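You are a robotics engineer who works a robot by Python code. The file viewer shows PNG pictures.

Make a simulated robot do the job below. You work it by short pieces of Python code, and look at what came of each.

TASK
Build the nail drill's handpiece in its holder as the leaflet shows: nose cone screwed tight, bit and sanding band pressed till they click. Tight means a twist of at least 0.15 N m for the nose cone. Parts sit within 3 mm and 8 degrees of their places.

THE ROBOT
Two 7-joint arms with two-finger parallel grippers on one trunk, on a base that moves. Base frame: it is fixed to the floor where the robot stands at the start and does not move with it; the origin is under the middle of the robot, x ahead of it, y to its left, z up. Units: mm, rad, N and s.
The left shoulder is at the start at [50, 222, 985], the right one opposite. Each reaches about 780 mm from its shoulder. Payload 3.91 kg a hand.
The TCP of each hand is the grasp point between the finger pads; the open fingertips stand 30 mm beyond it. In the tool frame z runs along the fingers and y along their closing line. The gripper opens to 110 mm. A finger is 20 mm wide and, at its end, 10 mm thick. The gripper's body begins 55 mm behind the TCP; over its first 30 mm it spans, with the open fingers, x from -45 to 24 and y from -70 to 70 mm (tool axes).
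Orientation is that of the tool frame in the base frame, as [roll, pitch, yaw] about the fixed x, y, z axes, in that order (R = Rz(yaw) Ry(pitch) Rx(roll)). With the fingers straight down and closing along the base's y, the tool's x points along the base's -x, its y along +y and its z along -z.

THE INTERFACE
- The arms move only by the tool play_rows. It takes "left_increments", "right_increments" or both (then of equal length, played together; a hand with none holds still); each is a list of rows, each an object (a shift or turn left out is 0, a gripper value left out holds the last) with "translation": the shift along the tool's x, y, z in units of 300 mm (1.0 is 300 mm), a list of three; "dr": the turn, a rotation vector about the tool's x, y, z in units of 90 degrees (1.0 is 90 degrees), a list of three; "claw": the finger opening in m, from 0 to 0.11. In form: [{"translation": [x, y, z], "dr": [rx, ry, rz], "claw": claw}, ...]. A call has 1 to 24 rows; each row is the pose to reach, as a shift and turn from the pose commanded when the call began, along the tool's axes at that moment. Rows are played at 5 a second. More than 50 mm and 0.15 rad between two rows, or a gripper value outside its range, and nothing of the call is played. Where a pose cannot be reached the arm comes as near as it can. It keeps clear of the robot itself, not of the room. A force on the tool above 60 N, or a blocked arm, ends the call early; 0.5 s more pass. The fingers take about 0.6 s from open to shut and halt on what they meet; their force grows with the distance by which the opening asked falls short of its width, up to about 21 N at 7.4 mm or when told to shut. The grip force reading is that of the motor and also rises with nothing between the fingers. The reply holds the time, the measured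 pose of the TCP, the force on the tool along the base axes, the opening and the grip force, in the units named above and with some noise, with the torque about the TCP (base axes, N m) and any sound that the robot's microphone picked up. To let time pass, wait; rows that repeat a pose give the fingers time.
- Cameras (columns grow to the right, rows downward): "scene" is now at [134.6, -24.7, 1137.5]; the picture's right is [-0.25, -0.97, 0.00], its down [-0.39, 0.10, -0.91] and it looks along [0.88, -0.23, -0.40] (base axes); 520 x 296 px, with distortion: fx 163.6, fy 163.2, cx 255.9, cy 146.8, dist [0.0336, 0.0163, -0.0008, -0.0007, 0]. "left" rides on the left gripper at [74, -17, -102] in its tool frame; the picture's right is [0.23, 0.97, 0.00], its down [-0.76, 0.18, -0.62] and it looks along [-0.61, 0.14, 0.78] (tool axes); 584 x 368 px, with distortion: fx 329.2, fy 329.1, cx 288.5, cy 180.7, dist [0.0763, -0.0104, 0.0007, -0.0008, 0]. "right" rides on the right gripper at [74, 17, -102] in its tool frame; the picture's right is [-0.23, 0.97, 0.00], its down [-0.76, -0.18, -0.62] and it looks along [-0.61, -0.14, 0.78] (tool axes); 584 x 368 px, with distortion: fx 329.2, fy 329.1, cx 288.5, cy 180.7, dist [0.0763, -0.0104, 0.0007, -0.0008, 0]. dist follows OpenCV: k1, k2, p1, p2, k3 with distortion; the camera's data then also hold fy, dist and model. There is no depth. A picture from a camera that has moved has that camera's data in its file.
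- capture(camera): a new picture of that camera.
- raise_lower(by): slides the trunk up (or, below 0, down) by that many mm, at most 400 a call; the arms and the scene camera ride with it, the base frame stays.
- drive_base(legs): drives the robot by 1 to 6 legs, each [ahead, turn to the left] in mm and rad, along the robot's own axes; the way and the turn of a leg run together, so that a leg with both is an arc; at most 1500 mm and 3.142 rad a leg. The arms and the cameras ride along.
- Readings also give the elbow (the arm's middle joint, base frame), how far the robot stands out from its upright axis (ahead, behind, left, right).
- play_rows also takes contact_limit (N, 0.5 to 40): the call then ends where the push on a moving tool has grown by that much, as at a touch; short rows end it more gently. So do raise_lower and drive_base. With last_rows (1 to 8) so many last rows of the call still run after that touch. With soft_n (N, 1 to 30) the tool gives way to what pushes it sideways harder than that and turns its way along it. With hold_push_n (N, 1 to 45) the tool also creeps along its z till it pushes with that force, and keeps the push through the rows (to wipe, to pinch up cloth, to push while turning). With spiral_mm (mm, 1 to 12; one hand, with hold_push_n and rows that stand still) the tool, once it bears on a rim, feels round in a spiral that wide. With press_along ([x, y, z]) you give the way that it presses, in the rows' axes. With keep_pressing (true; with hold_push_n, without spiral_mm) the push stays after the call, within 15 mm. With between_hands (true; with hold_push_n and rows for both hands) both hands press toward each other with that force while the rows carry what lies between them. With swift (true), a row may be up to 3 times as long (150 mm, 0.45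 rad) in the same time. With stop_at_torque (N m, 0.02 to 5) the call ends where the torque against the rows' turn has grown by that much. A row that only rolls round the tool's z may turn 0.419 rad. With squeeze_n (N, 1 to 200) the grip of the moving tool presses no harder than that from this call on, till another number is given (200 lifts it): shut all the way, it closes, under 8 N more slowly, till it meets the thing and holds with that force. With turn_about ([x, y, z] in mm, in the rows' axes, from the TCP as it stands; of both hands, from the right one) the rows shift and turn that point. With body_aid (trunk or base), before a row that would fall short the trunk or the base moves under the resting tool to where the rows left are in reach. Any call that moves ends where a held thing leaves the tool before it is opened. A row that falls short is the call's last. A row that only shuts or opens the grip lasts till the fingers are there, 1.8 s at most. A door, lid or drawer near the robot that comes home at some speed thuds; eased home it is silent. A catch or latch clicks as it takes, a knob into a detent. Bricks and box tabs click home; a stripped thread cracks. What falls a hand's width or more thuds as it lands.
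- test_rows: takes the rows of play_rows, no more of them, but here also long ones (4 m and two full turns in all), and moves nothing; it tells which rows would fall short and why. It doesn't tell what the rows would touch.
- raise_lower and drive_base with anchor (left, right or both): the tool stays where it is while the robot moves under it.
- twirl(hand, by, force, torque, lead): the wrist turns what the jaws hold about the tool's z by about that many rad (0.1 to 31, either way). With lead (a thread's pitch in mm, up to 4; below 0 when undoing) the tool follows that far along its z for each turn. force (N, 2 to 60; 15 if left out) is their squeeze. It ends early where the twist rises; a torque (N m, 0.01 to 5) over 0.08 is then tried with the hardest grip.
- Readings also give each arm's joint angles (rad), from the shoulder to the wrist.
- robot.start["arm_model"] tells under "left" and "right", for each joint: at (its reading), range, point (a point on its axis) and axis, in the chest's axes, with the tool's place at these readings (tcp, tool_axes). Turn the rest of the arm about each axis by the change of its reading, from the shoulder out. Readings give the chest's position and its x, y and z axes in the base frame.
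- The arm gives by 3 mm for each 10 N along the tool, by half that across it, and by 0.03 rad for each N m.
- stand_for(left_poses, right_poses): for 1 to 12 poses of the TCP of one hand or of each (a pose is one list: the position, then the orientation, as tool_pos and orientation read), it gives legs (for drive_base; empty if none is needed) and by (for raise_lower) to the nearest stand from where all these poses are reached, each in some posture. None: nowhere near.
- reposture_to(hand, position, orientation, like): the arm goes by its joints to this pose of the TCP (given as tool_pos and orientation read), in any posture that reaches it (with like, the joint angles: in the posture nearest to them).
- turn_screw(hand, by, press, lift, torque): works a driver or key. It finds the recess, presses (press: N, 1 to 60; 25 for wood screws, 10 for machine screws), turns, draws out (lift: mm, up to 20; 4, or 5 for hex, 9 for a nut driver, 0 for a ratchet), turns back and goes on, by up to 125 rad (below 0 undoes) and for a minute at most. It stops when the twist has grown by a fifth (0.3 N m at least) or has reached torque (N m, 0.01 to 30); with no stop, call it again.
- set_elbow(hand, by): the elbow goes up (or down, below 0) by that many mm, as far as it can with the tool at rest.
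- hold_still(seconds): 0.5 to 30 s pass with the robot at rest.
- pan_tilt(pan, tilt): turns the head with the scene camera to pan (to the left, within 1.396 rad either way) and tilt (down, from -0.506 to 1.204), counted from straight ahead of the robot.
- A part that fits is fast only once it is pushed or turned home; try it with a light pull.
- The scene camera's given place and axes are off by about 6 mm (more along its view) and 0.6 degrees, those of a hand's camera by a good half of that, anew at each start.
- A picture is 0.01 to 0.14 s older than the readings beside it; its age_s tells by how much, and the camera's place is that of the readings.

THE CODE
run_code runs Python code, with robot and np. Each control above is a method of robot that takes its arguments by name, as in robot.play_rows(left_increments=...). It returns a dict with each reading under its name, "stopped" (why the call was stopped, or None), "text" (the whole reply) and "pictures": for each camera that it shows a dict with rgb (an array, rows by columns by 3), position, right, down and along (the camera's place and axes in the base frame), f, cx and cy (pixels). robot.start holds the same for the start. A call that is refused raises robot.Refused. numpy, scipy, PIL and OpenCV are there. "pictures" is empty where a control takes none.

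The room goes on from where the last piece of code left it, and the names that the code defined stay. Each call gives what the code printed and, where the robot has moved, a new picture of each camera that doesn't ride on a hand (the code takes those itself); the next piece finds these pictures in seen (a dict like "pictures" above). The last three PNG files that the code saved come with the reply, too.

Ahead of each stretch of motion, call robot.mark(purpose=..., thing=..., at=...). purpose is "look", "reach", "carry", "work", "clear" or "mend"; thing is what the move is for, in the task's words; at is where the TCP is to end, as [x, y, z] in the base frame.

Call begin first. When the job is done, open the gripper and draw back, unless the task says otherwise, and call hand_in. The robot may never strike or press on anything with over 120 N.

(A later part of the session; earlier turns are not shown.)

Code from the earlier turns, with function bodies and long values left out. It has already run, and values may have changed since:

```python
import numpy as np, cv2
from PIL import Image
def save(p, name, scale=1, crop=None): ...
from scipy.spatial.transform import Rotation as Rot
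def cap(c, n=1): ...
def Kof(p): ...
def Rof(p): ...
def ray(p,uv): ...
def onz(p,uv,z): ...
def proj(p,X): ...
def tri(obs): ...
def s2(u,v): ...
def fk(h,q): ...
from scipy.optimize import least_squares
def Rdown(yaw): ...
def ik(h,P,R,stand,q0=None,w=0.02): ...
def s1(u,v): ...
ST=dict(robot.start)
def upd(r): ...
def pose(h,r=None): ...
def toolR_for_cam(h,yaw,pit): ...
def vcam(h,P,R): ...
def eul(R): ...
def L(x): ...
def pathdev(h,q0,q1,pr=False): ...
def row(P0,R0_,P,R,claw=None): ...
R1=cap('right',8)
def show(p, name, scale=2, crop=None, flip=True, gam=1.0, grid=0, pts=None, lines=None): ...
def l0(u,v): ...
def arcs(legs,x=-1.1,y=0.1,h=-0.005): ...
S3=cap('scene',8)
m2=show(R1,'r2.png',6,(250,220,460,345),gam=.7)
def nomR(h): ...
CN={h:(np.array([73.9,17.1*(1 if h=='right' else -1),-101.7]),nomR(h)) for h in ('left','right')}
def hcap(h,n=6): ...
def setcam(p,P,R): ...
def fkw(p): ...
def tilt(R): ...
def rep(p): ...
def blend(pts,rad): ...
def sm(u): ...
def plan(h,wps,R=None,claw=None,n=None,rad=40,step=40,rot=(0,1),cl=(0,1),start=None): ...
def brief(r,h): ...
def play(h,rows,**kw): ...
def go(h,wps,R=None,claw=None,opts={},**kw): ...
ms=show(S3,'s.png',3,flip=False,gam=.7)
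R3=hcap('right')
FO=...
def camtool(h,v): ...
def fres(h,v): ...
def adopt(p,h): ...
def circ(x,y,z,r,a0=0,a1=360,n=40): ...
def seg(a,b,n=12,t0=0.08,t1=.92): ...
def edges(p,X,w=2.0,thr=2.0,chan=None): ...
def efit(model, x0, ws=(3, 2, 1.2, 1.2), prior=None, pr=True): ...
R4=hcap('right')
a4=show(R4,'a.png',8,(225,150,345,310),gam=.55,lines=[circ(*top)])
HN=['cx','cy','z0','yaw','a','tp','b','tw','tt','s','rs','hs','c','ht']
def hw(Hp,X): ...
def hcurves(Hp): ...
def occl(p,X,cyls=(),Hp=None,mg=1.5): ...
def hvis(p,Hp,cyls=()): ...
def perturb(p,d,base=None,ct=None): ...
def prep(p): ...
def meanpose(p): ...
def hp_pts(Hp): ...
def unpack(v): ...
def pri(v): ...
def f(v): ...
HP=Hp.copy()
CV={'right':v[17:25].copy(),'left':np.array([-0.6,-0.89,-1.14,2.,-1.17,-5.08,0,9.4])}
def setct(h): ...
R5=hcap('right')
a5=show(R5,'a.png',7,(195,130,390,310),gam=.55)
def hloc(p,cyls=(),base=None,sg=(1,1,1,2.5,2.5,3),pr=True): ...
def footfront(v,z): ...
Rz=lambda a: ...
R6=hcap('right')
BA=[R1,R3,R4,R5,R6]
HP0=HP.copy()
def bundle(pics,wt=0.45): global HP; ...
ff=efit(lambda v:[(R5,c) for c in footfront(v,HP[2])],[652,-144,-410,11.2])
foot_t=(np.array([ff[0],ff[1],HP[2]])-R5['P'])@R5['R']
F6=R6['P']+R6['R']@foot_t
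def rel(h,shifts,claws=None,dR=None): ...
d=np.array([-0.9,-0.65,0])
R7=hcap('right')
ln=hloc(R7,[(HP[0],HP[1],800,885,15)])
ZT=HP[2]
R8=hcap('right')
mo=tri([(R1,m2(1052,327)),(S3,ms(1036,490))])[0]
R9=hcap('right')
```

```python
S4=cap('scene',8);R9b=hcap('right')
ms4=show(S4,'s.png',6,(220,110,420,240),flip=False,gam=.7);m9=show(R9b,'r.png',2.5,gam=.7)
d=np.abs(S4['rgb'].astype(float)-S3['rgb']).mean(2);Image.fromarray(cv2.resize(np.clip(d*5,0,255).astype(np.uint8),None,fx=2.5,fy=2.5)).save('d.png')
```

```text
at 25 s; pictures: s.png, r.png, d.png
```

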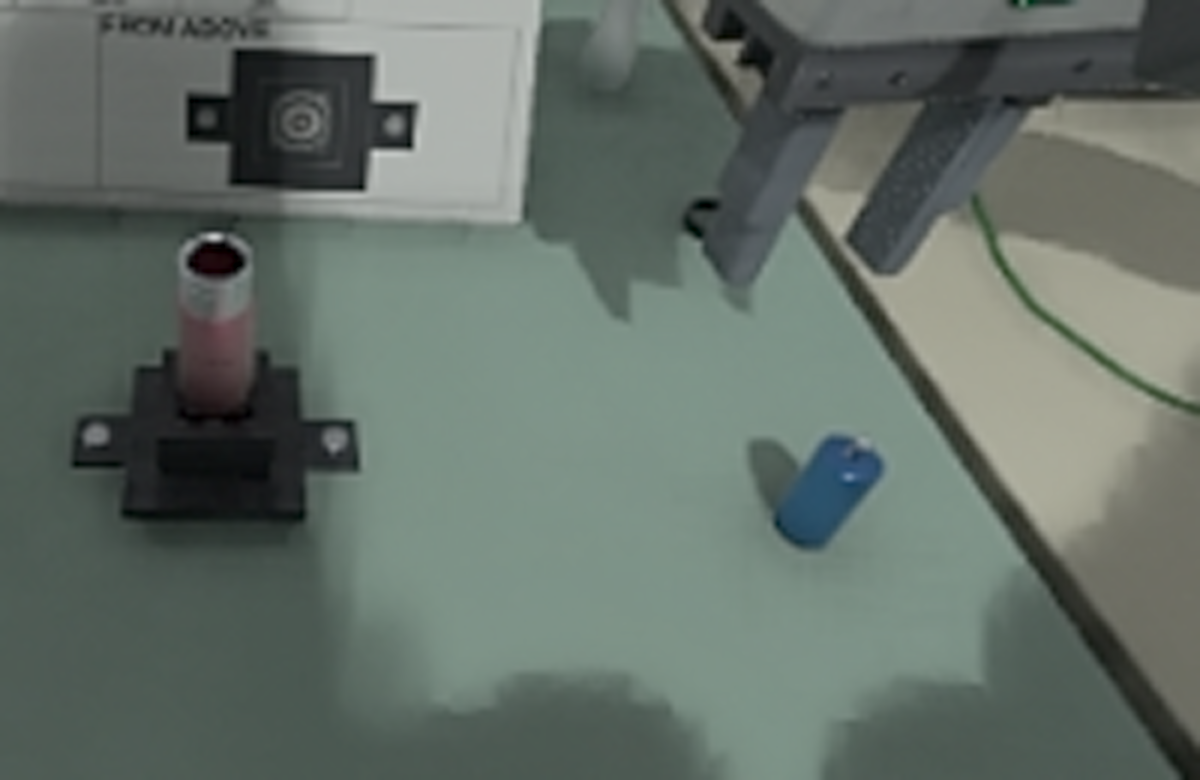

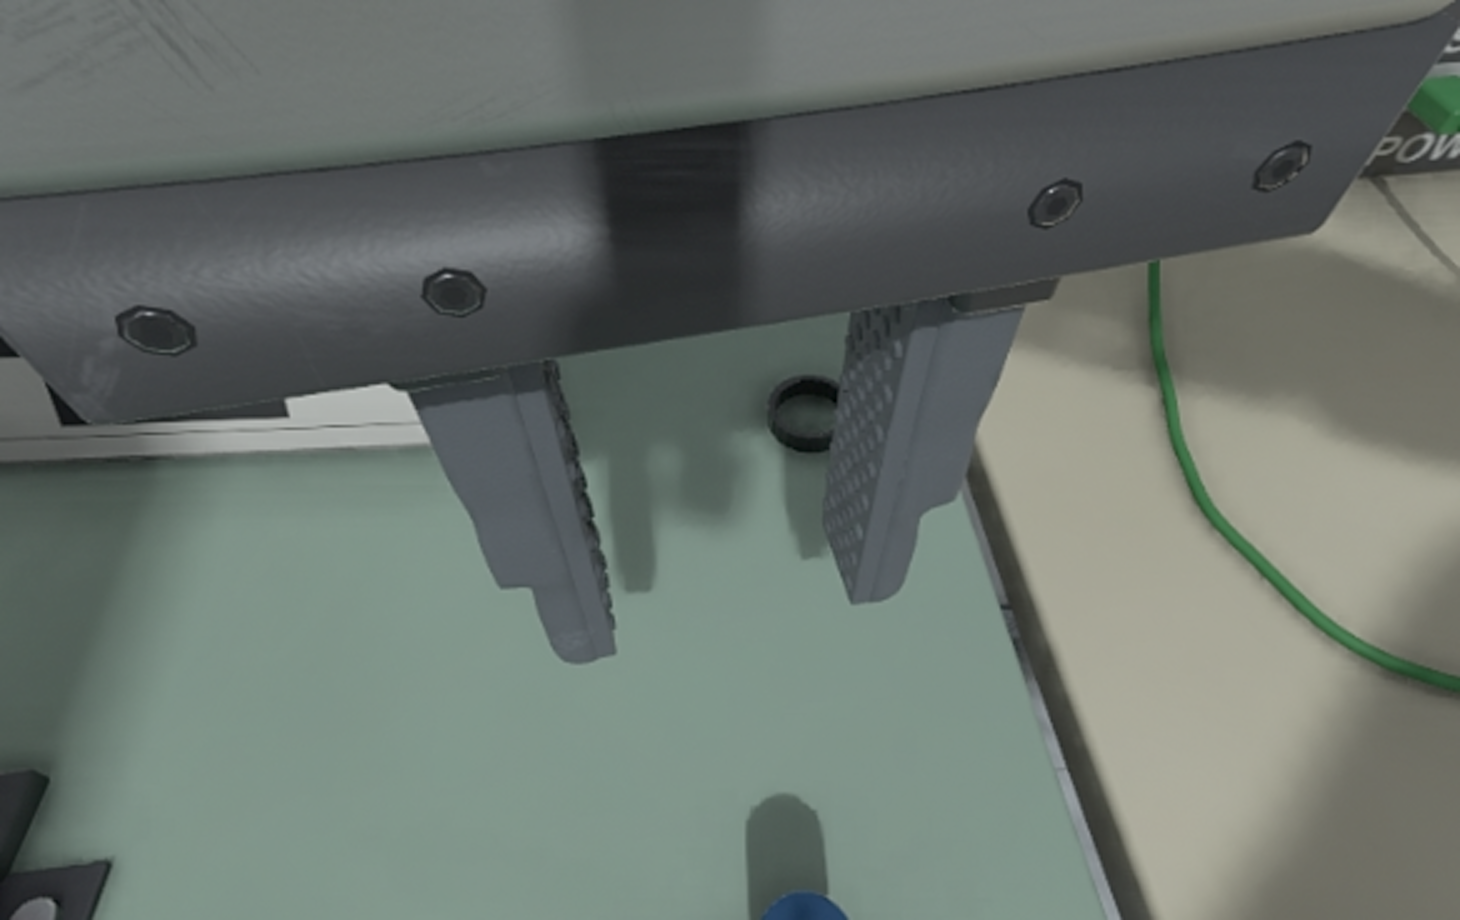

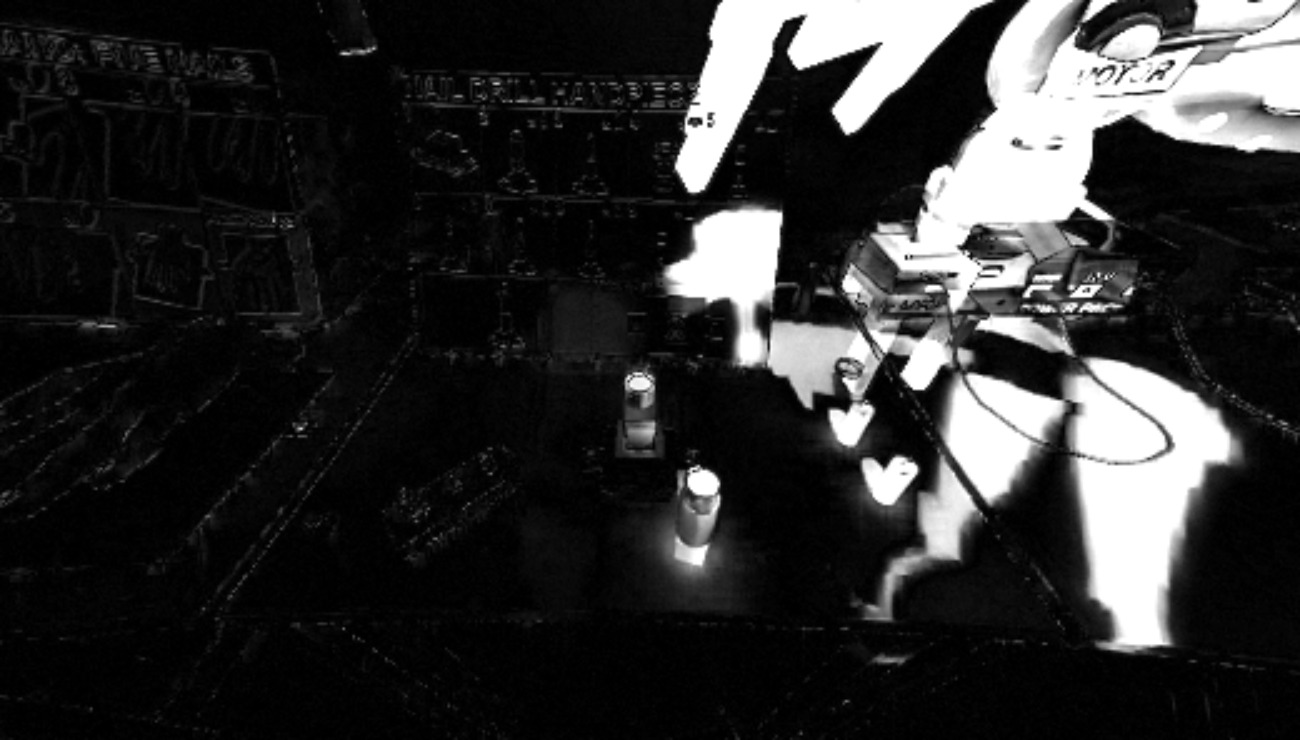

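```python
a=onz(S4,ms4(804,527),ZT);b=onz(S4,ms4(853,457),826);c=onz(R9b,m9(803,892),826);print(a,b,c)
mo=np.array([(a[0]+c[0]-9.3)/2+1,(a[1]+c[1]+2)/2,826]);print(mo)
robot.mark(purpose='reach',thing='motor',at=L(mo+[0,0,22]))
go('right',[[mo[0],mo[1],880]],Rdown(0),claw=36,step=24)
R10=hcap('right');rep(R10);m10=show(R10,'r.png',8,(215,190,375,335),gam=.7)
```

```text
[ 677.75 -324.82  780.34] [ 676.58 -322.73  826.  ] [ 690.72 -322.98  826.  ]
[ 680.59 -322.9   826.  ]
t 26.4 right [680.3, -324.7, 882.3] [-3.   0.6 -0.6] F [0.3, -0.1, 0.5] T [-0.01, 0.01, -0.01] gap 36.2 grip 0.1 | stop: None ["right joints allow a turn about the tool's z of: [5.061, -0.873]"]
right cam [ 680.73 -322.17  880.89] [-4.2  0.1 -2.4] read [ 680.3 -324.7  882.3] [-3.   0.6 -0.6] fk [ 679.66 -323.08  880.97] [-3.6 -1.1  1. ] gap 36.2
at 26 s; pictures: scene, r.png
```

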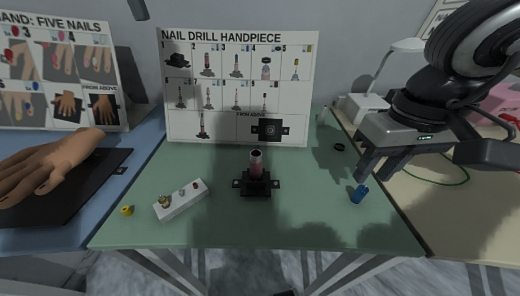

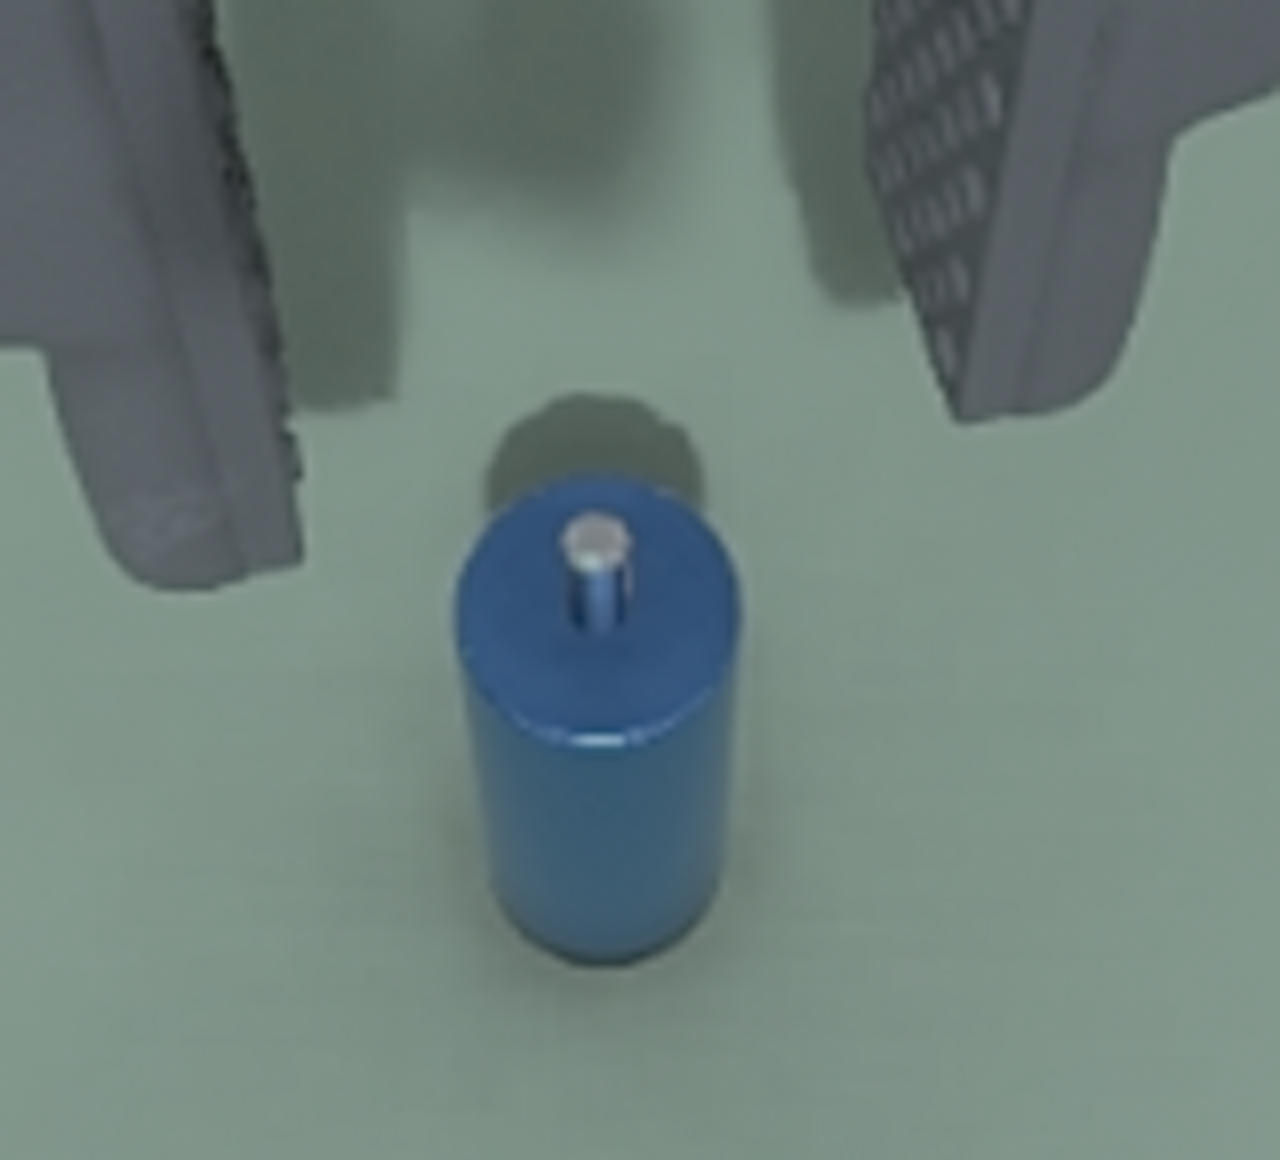

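```python
FKB={'right':np.array([.25,-.15,.55]),'left':np.array([0.,0,.55])}
def meanpose(p):
    R=Rot.from_matrix(p['raw'][1]@CN[p['h']][1].T).as_matrix();P=p['raw'][0]-R@CN[p['h']][0]
    if 'read' not in p: return P,R
    a,Rf=fkw(p)
    return (P+p['read'][0])/4+(a+FKB[p['h']])/2,Rot.from_matrix([R,p['read'][1],Rf]).mean().as_matrix()
def hc(h,n=8):
    p=hcap(h,n);setcam(p,*meanpose(p));prep(p);print(h,'pose',p['P'],tilt(p['R']),'gap',p['gap']);return p
def azi(p,x,y): return np.degrees(np.arctan2(p['position'][1]-y,p['position'][0]-x))
def near(p,x,y,z,r,half=75,n=24): a=azi(p,x,y);return circ(x,y,z,r,a-half,a+half,n)
def far(p,x,y,z,r,half=75,n=24): a=azi(p,x,y)+180;return circ(x,y,z,r,a-half,a+half,n)
def sil(p,x,y,z0,z1,r,n=14,r1=None):
    a=np.radians(azi(p,x,y));D=np.hypot(p['position'][0]-x,p['position'][1]-y);r1=r if r1 is None else r1
    rc=r+(r1-r)*(p['position'][2]-z0)/(z1-z0);b=np.arccos(np.clip(rc/D,-1,1))
    return [seg([x+r*np.cos(a+s*b),y+r*np.sin(a+s*b),z0],[x+r1*np.cos(a+s*b),y+r1*np.sin(a+s*b),z1],n) for s in(1,-1)]
for p in (R9b,R10): setcam(p,*meanpose(p))
print(onz(R10,m10(603,967),ZT),onz(R10,m10(598,608),826))
def mm(p,v): return [(p,c) for c in sil(p,v[0],v[1],ZT+3,v[2],v[3])+[near(p,v[0],v[1],ZT+.7,v[3]),far(p,v[0],v[1],v[2],v[3])]]
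x0=onz(R10,m10(598,608),825)
mv=efit(lambda v:mm(R10,v),[x0[0],x0[1],825,9.4])
efit(lambda v:mm(R10,v)+[(R9b,far(R9b,*v,half=50))],mv)
show(R10,'a.png',8,(215,190,375,335),gam=.7,lines=[c[1] for c in mm(R10,mv)])
FO['right']+=[(36.2,1,1,m10(304,563)),(36.2,-1,1,m10(955,425)),(36.2,-1,-1,m10(864,165))]
print(fres('right',CV['right'])[:-8]*.4)
go('right',[[mv[0],mv[1],868],[mv[0],mv[1],mv[2]-7.5+30]],Rdown(0),claw=30,start=(R10['P'],R10['R']),step=14)
R11=hc('right');mv2=efit(lambda v:mm(R11,v),mv)
m11=show(R11,'r.png',8,(215,170,375,315),gam=.7,lines=[c[1] for c in mm(R11,mv2)])
print('top in tool',(mv2[:3]-R11['P'])@R11['R'])
```

```text
[ 667.41 -319.82  780.34] [ 675.49 -321.83  826.  ]
fit [ 676.24 -321.94  824.7     9.44] n 76 med 0.102
fit [ 676.23 -321.94  824.7     9.44] n 76 med 0.101
[-0.07 -0.29 -0.21 -0.56 -0.19 -0.14 -0.05  0.1   0.68  0.71  0.01 -0.1  -0.08  0.6   0.   -0.2   0.42 -0.16 -0.55  0.09 -0.07  0.31 -0.22 -0.04
 -0.12  1.29]
t 27.6 right [676.1, -320.8, 845.8] [ 3.  -2.6  1.6] F [-0.2, -0.8, -0.6] T [0.01, -0.06, 0.02] gap 30.1 grip 0.0 | stop: None ["right joints allow a turn about the tool's z of: [4.887, -0.873]"]
right pose [ 675.62 -321.02  846.02] [ 2.6 -3.2 -0.2] gap 30.1
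fit [ 675.91 -321.45  824.43    9.49] n 75 med 0.105
top in tool [-0.24 -0.36 21.59]
at 28 s; pictures: scene, a.png, r.png
```

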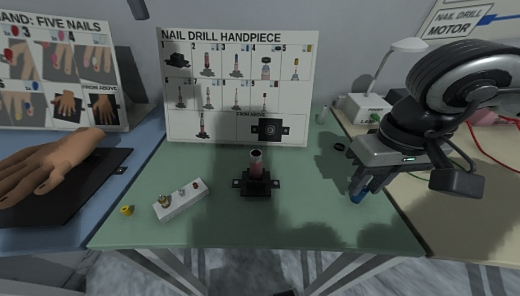

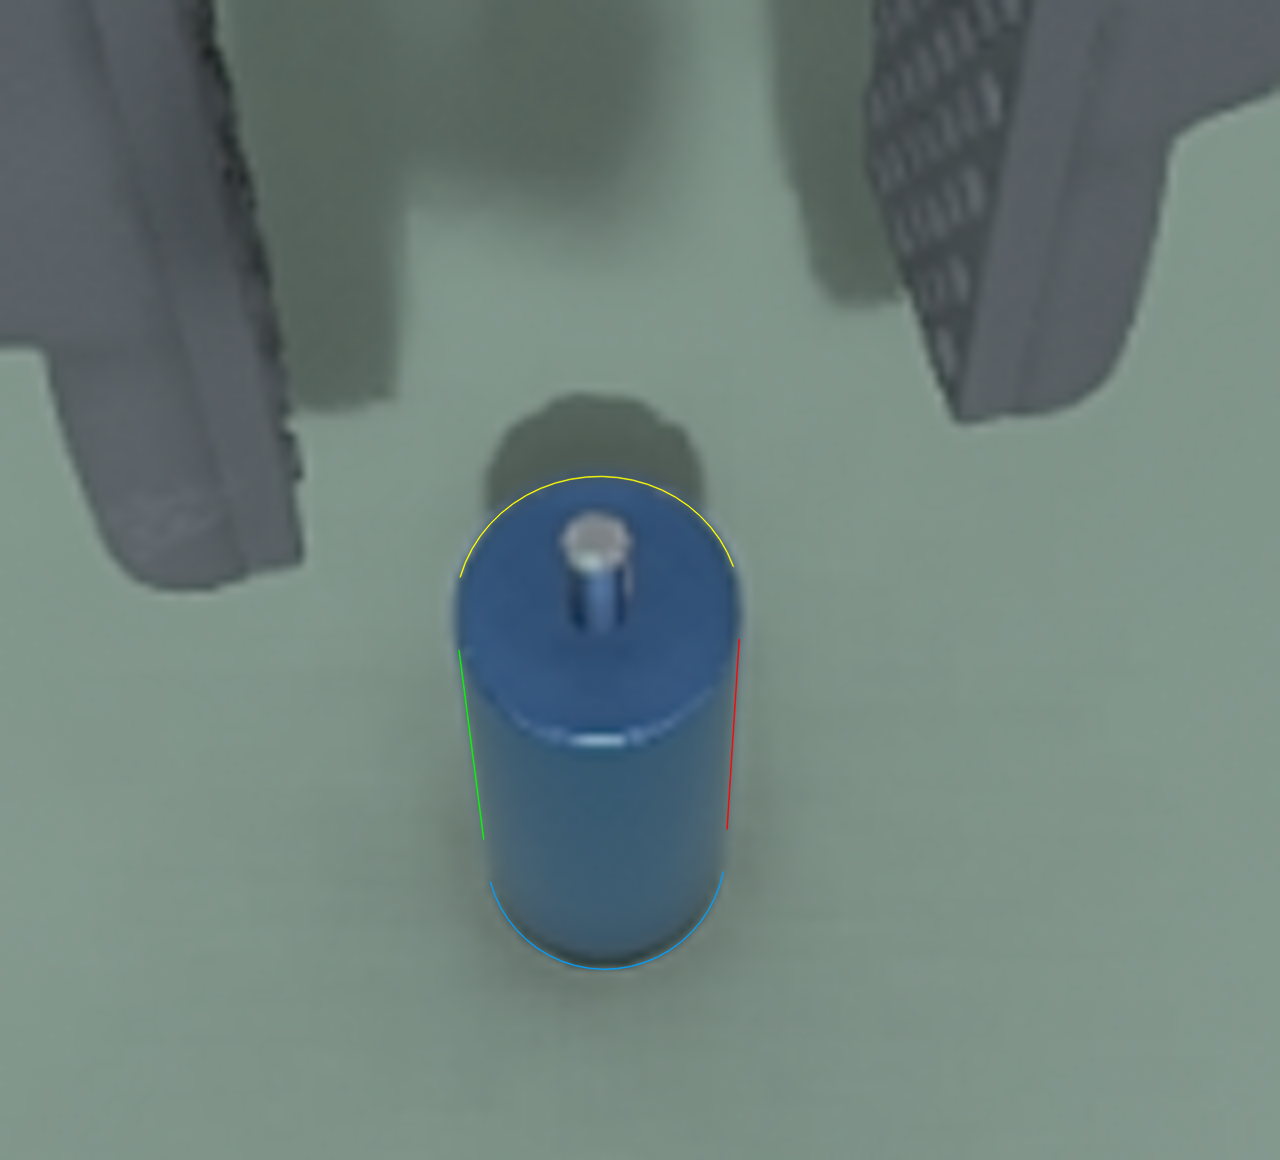

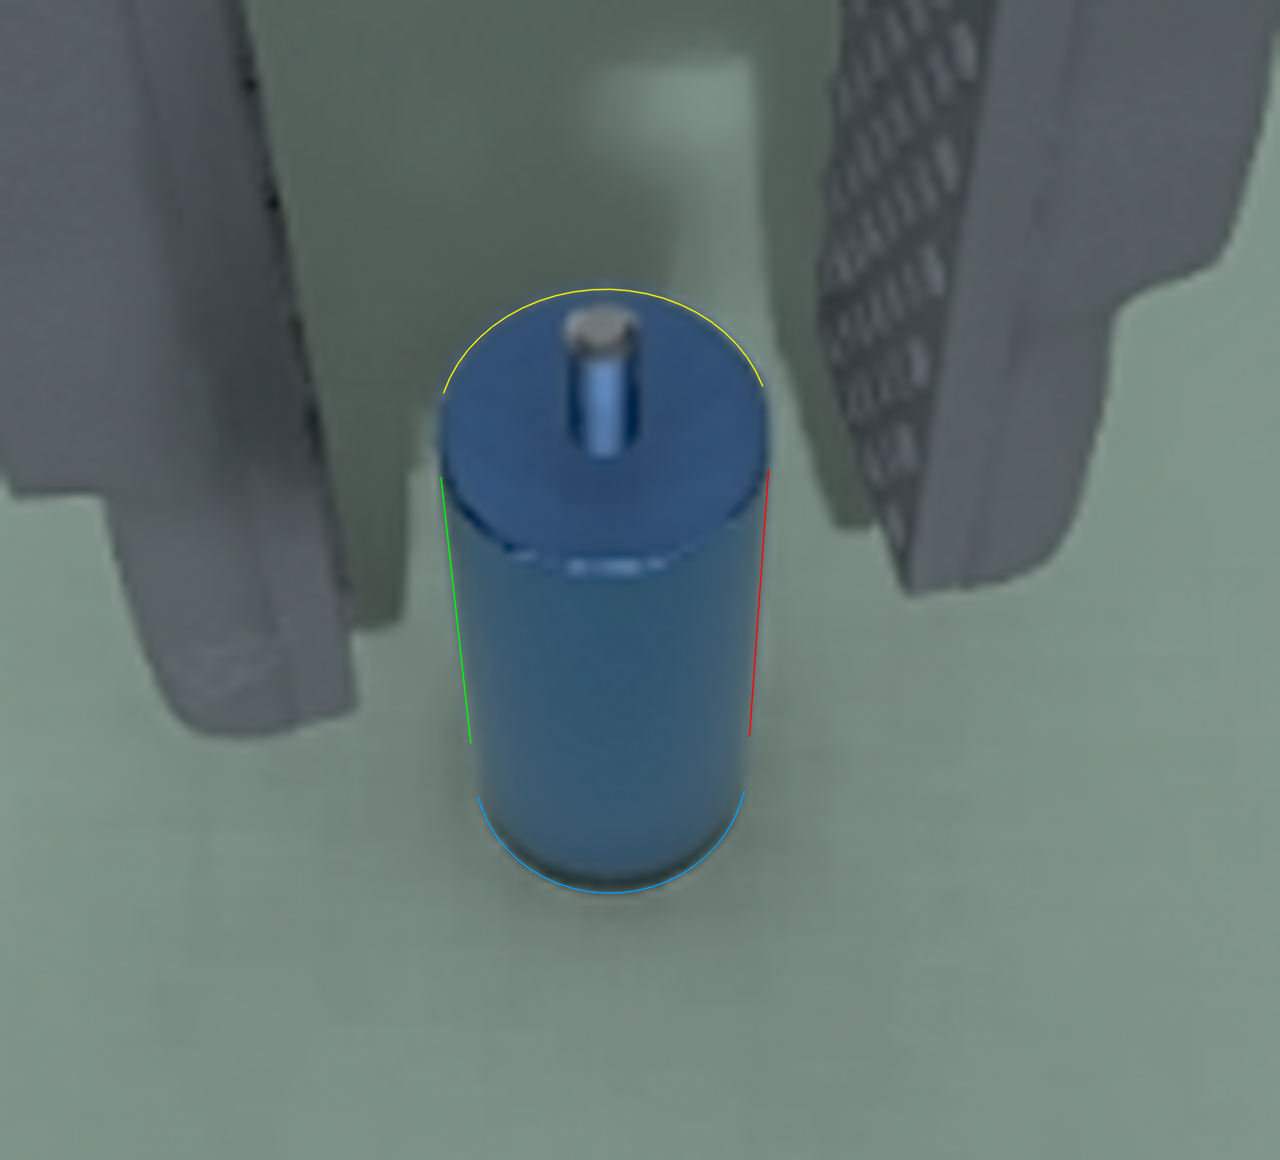

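```python
play('right',rel('right',[[0,0,0]],[0]))
R12=hc('right');mv3=efit(lambda v:mm(R12,v)[2:],mv2);bot_t=(np.array([mv3[0],mv3[1],ZT])-R12['P'])@R12['R'];print(bot_t)
AX=np.array([739.5,-111.9]);ZH=882.3
if 17<ST['right_finger_gap']<21:
    Pt=np.r_[AX,ZH+7]-Rdown(0)@bot_t
    robot.mark(purpose='carry',thing='motor',at=L(Pt-[0,0,41]))
    go('right',[R12['P']+[0,0,50],[705,-225,Pt[2]+20],Pt+[0,0,20],Pt],Rdown(0),start=(R12['P'],R12['R']),rad=45,step=32)
    R13=hc('right');ln=hloc(R13,[(AX[0],AX[1],800,945,15)]);print(R13['P'],tilt(R13['R']))
    B=R13['P']+R13['R']@bot_t;print('bottom',B)
    m13=show(R13,'r.png',6,(180,170,410,368),gam=.7,lines=[near(R13,*B,9.5),near(R13,*AX,ZH,10),near(R13,*AX,ZH,11.7)]+ln)
```

```text
t 28.2 right [676.1, -320.7, 845.9] [ 4.  -2.6  1.6] F [-0.7, -0.1, 1.1] T [0.02, -0.01, 0.01] gap 17.9 grip 21.1 | stop: None ["right joints allow a turn about the tool's z of: [4.887, -0.873]"]
right pose [ 675.63 -320.96  846.07] [ 3.  -3.1  0.5] gap 17.9
fit [ 676.21 -321.4   823.5     9.68] n 43 med 0.15
[-0.39 -0.23 65.73]
t 31.3 right [740.4, -110.1, 952.5] [ 4.  -2.6 -0.6] F [-0.6, -0.1, -0.8] T [-0.03, -0.03, 0.0] gap 17.9 grip 20.4 | stop: None ["right joints allow a turn about the tool's z of: [5.411, -1.396]"]
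right pose [ 739.29 -110.64  953.13] [ 2.6 -2.6 -0.7] gap 17.9
fit [-0.37 -0.09  0.39  0.64 -0.29  0.38] n 224 med 0.101
[ 738.92 -110.73  953.52] [ 2.8 -1.9 -0.3]
bottom [ 739.5  -111.09  887.79]
at 31 s; pictures: scene, r.png
```

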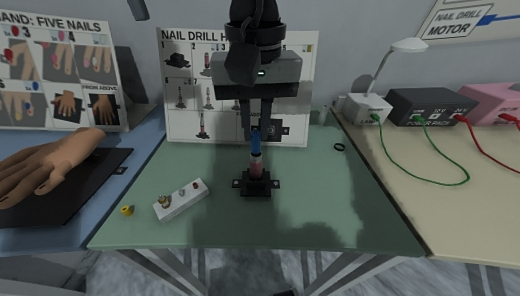

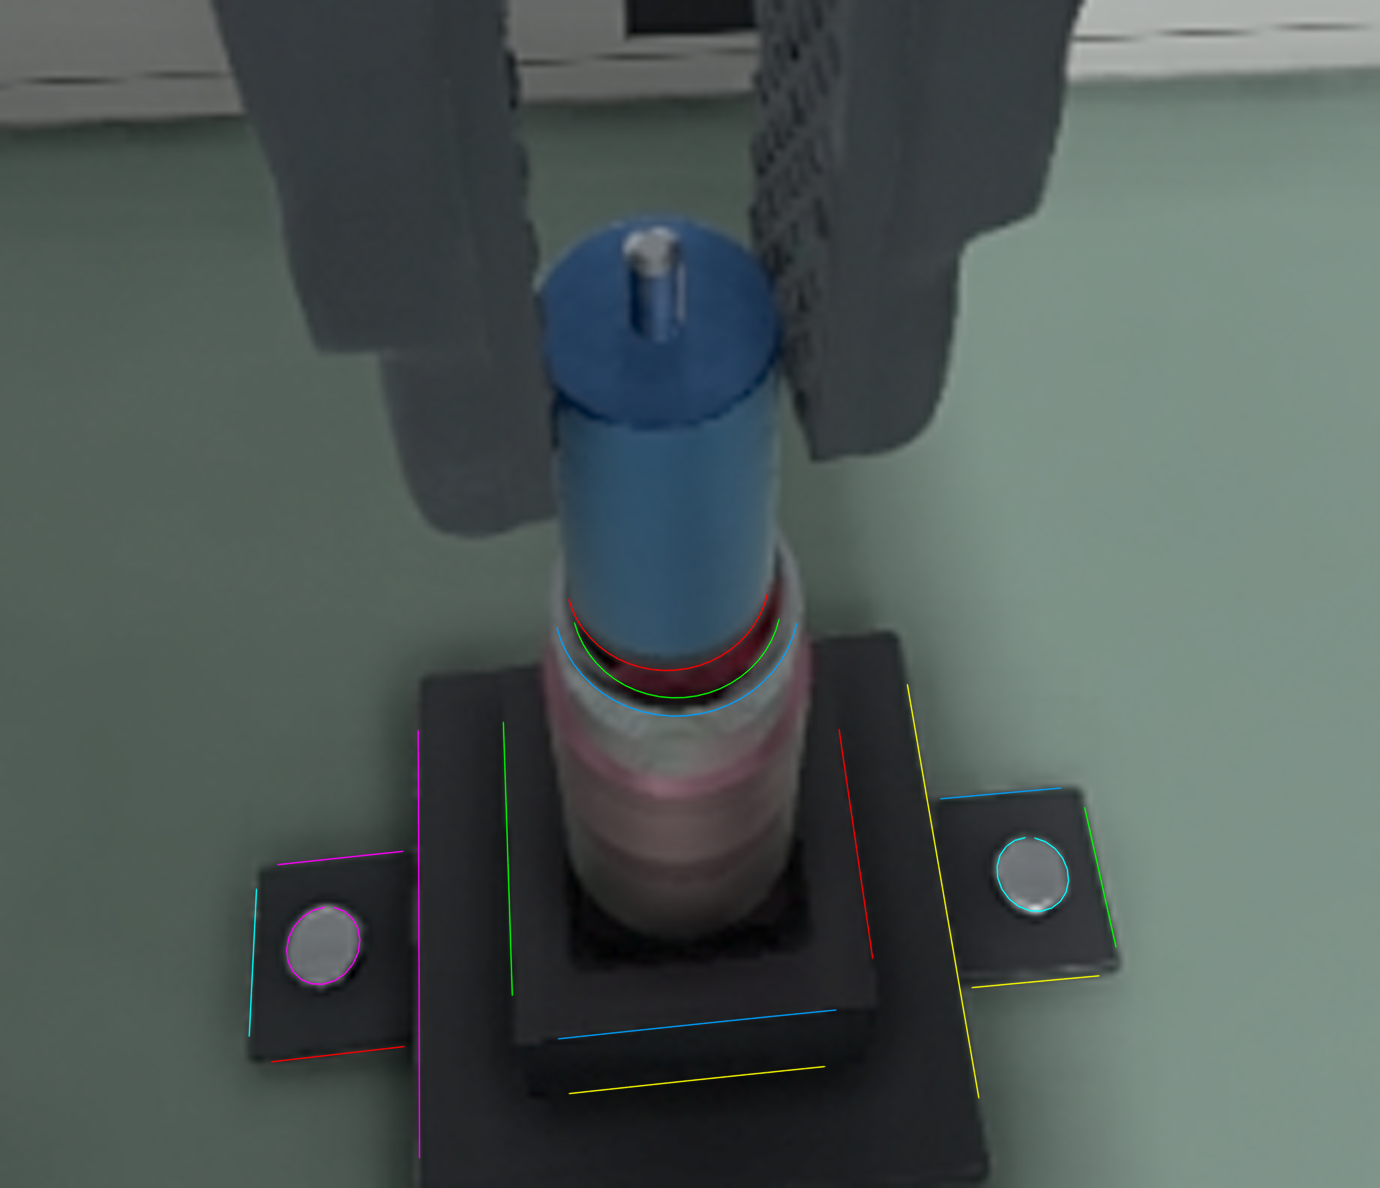

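```python
BA+= [R8,R13]
d=np.array([-0.6,-0.6,0])
r=play('right',rel('right',[d+[0,0,-z] for z in (3,7,11,16,21,26,31,35,38,40,42)]),contact_limit=4)
R14=hc('right');ln=hloc(R14,[(AX[0],AX[1],800,905,15)]);print(R14['P'],tilt(R14['R']),'bottom',R14['P']+R14['R']@bot_t)
m14=show(R14,'r.png',6,(180,170,410,368),gam=.7,lines=[near(R14,*AX,ZH,10),near(R14,*AX,ZH,11.7)])
```

```text
t 33.9 right [737.5, -112.0, 913.1] [ 4.  -2.6  1.6] F [-0.2, 0.1, -1.3] T [0.02, -0.01, 0.02] gap 17.9 grip 20.9 | stop: None ["right joints allow a turn about the tool's z of: [5.236, -1.396]"]
right pose [ 737.72 -111.74  913.45] [ 3.3 -2.9  0.8] gap 17.9
fit [-0.33 -0.08  0.07 -0.16 -0.74 -1.59] n 231 med 0.103
[ 737.39 -111.82  913.52] [ 4.  -3.1 -0.8] bottom [ 738.04 -112.26  847.79]
at 34 s; pictures: scene, r.png
```

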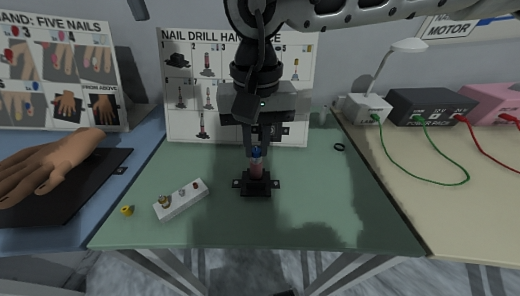

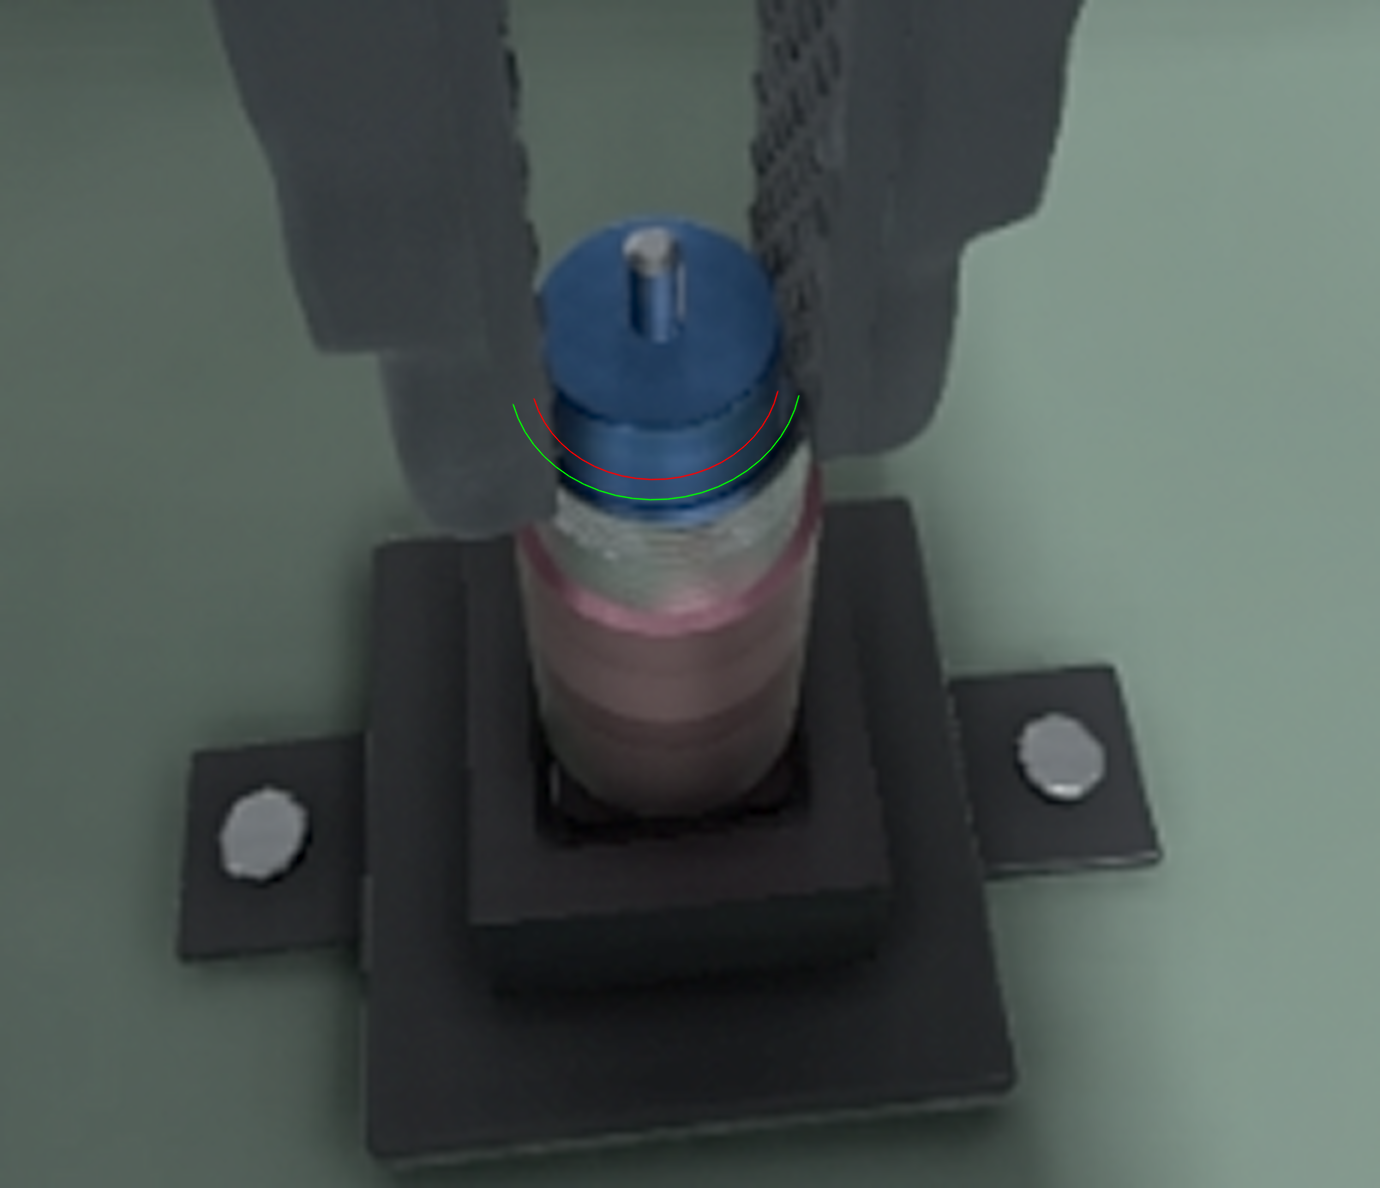

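```python
r=play('right',rel('right',[[0.3,0,-z] for z in (1.5,3,4.5,6)]),contact_limit=3)
R15=hc('right');ln=hloc(R15,[(AX[0],AX[1],800,905,15)]);print(R15['P'],tilt(R15['R']),'bottom',R15['P']+R15['R']@bot_t)
show(R15,'a.png',6,(200,170,390,330),gam=.7)
if r['stopped']:
    robot.mark(purpose='clear',thing='motor',at=L(R15['P']+[0,0,40]))
    play('right',rel('right',[[0,0,0]],[44]))
    R16=hc('right');ln=hloc(R16,[(AX[0],AX[1],800,905,15)])
    m16=show(R16,'r.png',6,(200,170,390,330),gam=.7)
```

```text
t 34.9 right [737.9, -111.8, 912.9] [ 4.  -2.6  1.6] F [0.1, -0.1, 0.7] T [0.06, 0.0, -0.02] gap 17.9 grip 21.1 | stop: stopped in row 3 (right hand): the force on the tool changed by as much as was asked; the commanded pose now lies on the row's line, as far along as the tool got ["right joints allow a turn about the tool's z of: [5.236, -1.396]", "stopped in row 3 (right hand): the force on the tool changed by as much as was asked; the commanded pose now lies on the row's line, as far along as the tool got"]
right pose [ 738.   -111.44  913.2 ] [ 3.  -2.2  0.8] gap 17.9
fit [-0.06 -0.21  0.39  0.25  0.51 -1.11] n 242 med 0.197
[ 737.94 -111.65  913.59] [ 2.5 -1.9 -0.3] bottom [ 738.5  -112.01  847.86]
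t 35.5 right [737.8, -112.2, 912.9] [ 4.  -2.6  1.6] F [0.4, 0.3, -0.1] T [-0.01, -0.02, -0.01] gap 44.2 grip 0.0 | stop: None ["right joints allow a turn about the tool's z of: [5.236, -1.396]"]
right pose [ 737.97 -111.89  913.22] [ 2.9 -2.1  0.5] gap 44.2
fit [-0.03 -0.18  0.3  -0.18  1.27 -0.86] n 238 med 0.108
at 36 s; pictures: scene, a.png, r.png
```

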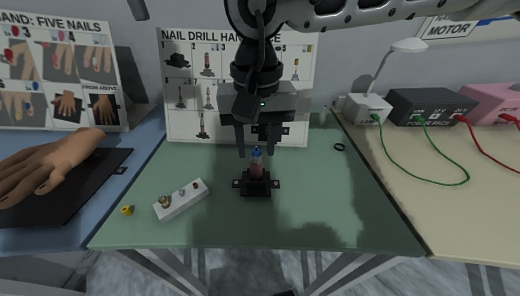

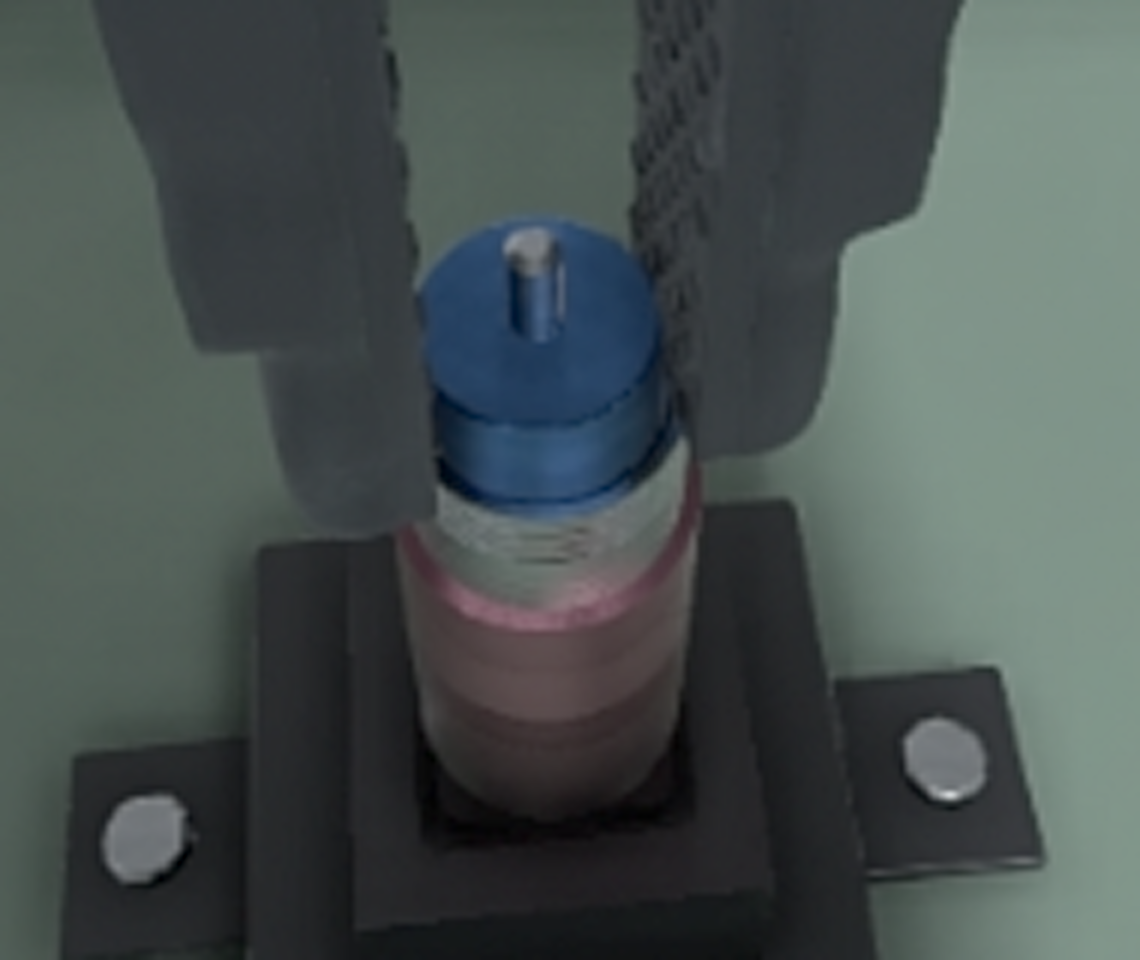

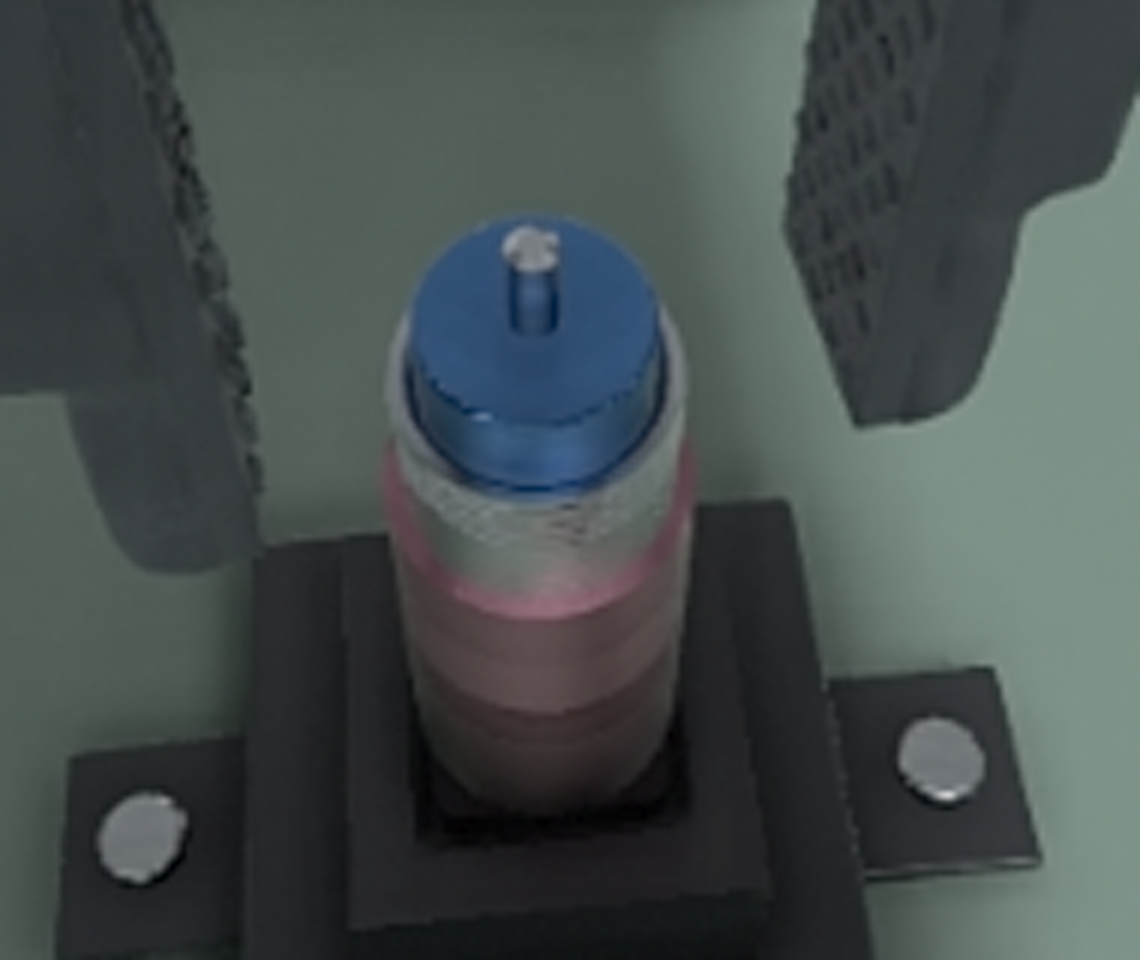

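```python
BA+=[R16]
ZM=891.8
a=efit(lambda v:[(R16,far(R16,v[0],v[1],ZM-.5,v[2],half=60)),(R16,near(R16,v[0],v[1],ZM-.5,v[2],half=60))],[738.7,-111.8,9.5])
print('shaft top',[onz(R16,m16(531,249),z) for z in (900,901,902,903)])
print('shoulder near edge',[onz(R16,m16(540,618),z) for z in (860,862,864,866)])
rg=onz(R9b,m9(808,413),ZT+4);print(rg,onz(S3,ms(1018,440),ZT+4))
robot.mark(purpose='reach',thing='black ring',at=L([rg[0],rg[1],ZT+32]))
go('right',[R16['P']+[0,0,45],[790,-235,955],[rg[0],rg[1],915],[rg[0],rg[1],845]],Rdown(0),start=(R16['P'],R16['R']),rad=35,step=36)
R17=hc('right');m17=show(R17,'r.png',6,(180,170,410,350),gam=.7);show(R17,'a.png',2,gam=.7)
```

```text
fit [ 738.85 -111.91    9.19] n 42 med 0.224
shaft top [array([ 739.29, -111.95,  900.  ]), array([ 738.63, -111.82,  901.  ]), array([ 737.97, -111.7 ,  902.  ]), array([ 737.3 , -111.57,  903.  ])]
shoulder near edge [array([ 728.81, -109.84,  860.  ]), array([ 727.94, -109.68,  862.  ]), array([ 727.08, -109.51,  864.  ]), array([ 726.22, -109.35,  866.  ])]
[ 842.72 -370.81  784.34] [ 841.82 -375.35  784.34]
t 39.0 right [844.0, -370.5, 842.2] [-4.  -0.6  2.6] F [0.2, 0.8, 0.1] T [-0.01, -0.02, 0.01] gap 44.2 grip 0.0 | stop: None ["right joints allow a turn about the tool's z of: [5.411, -0.524]"]
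right pose [ 843.9  -370.13  842.77] [-3.6 -1.2  1. ] gap 44.2
at 39 s; pictures: scene, r.png, a.png
```

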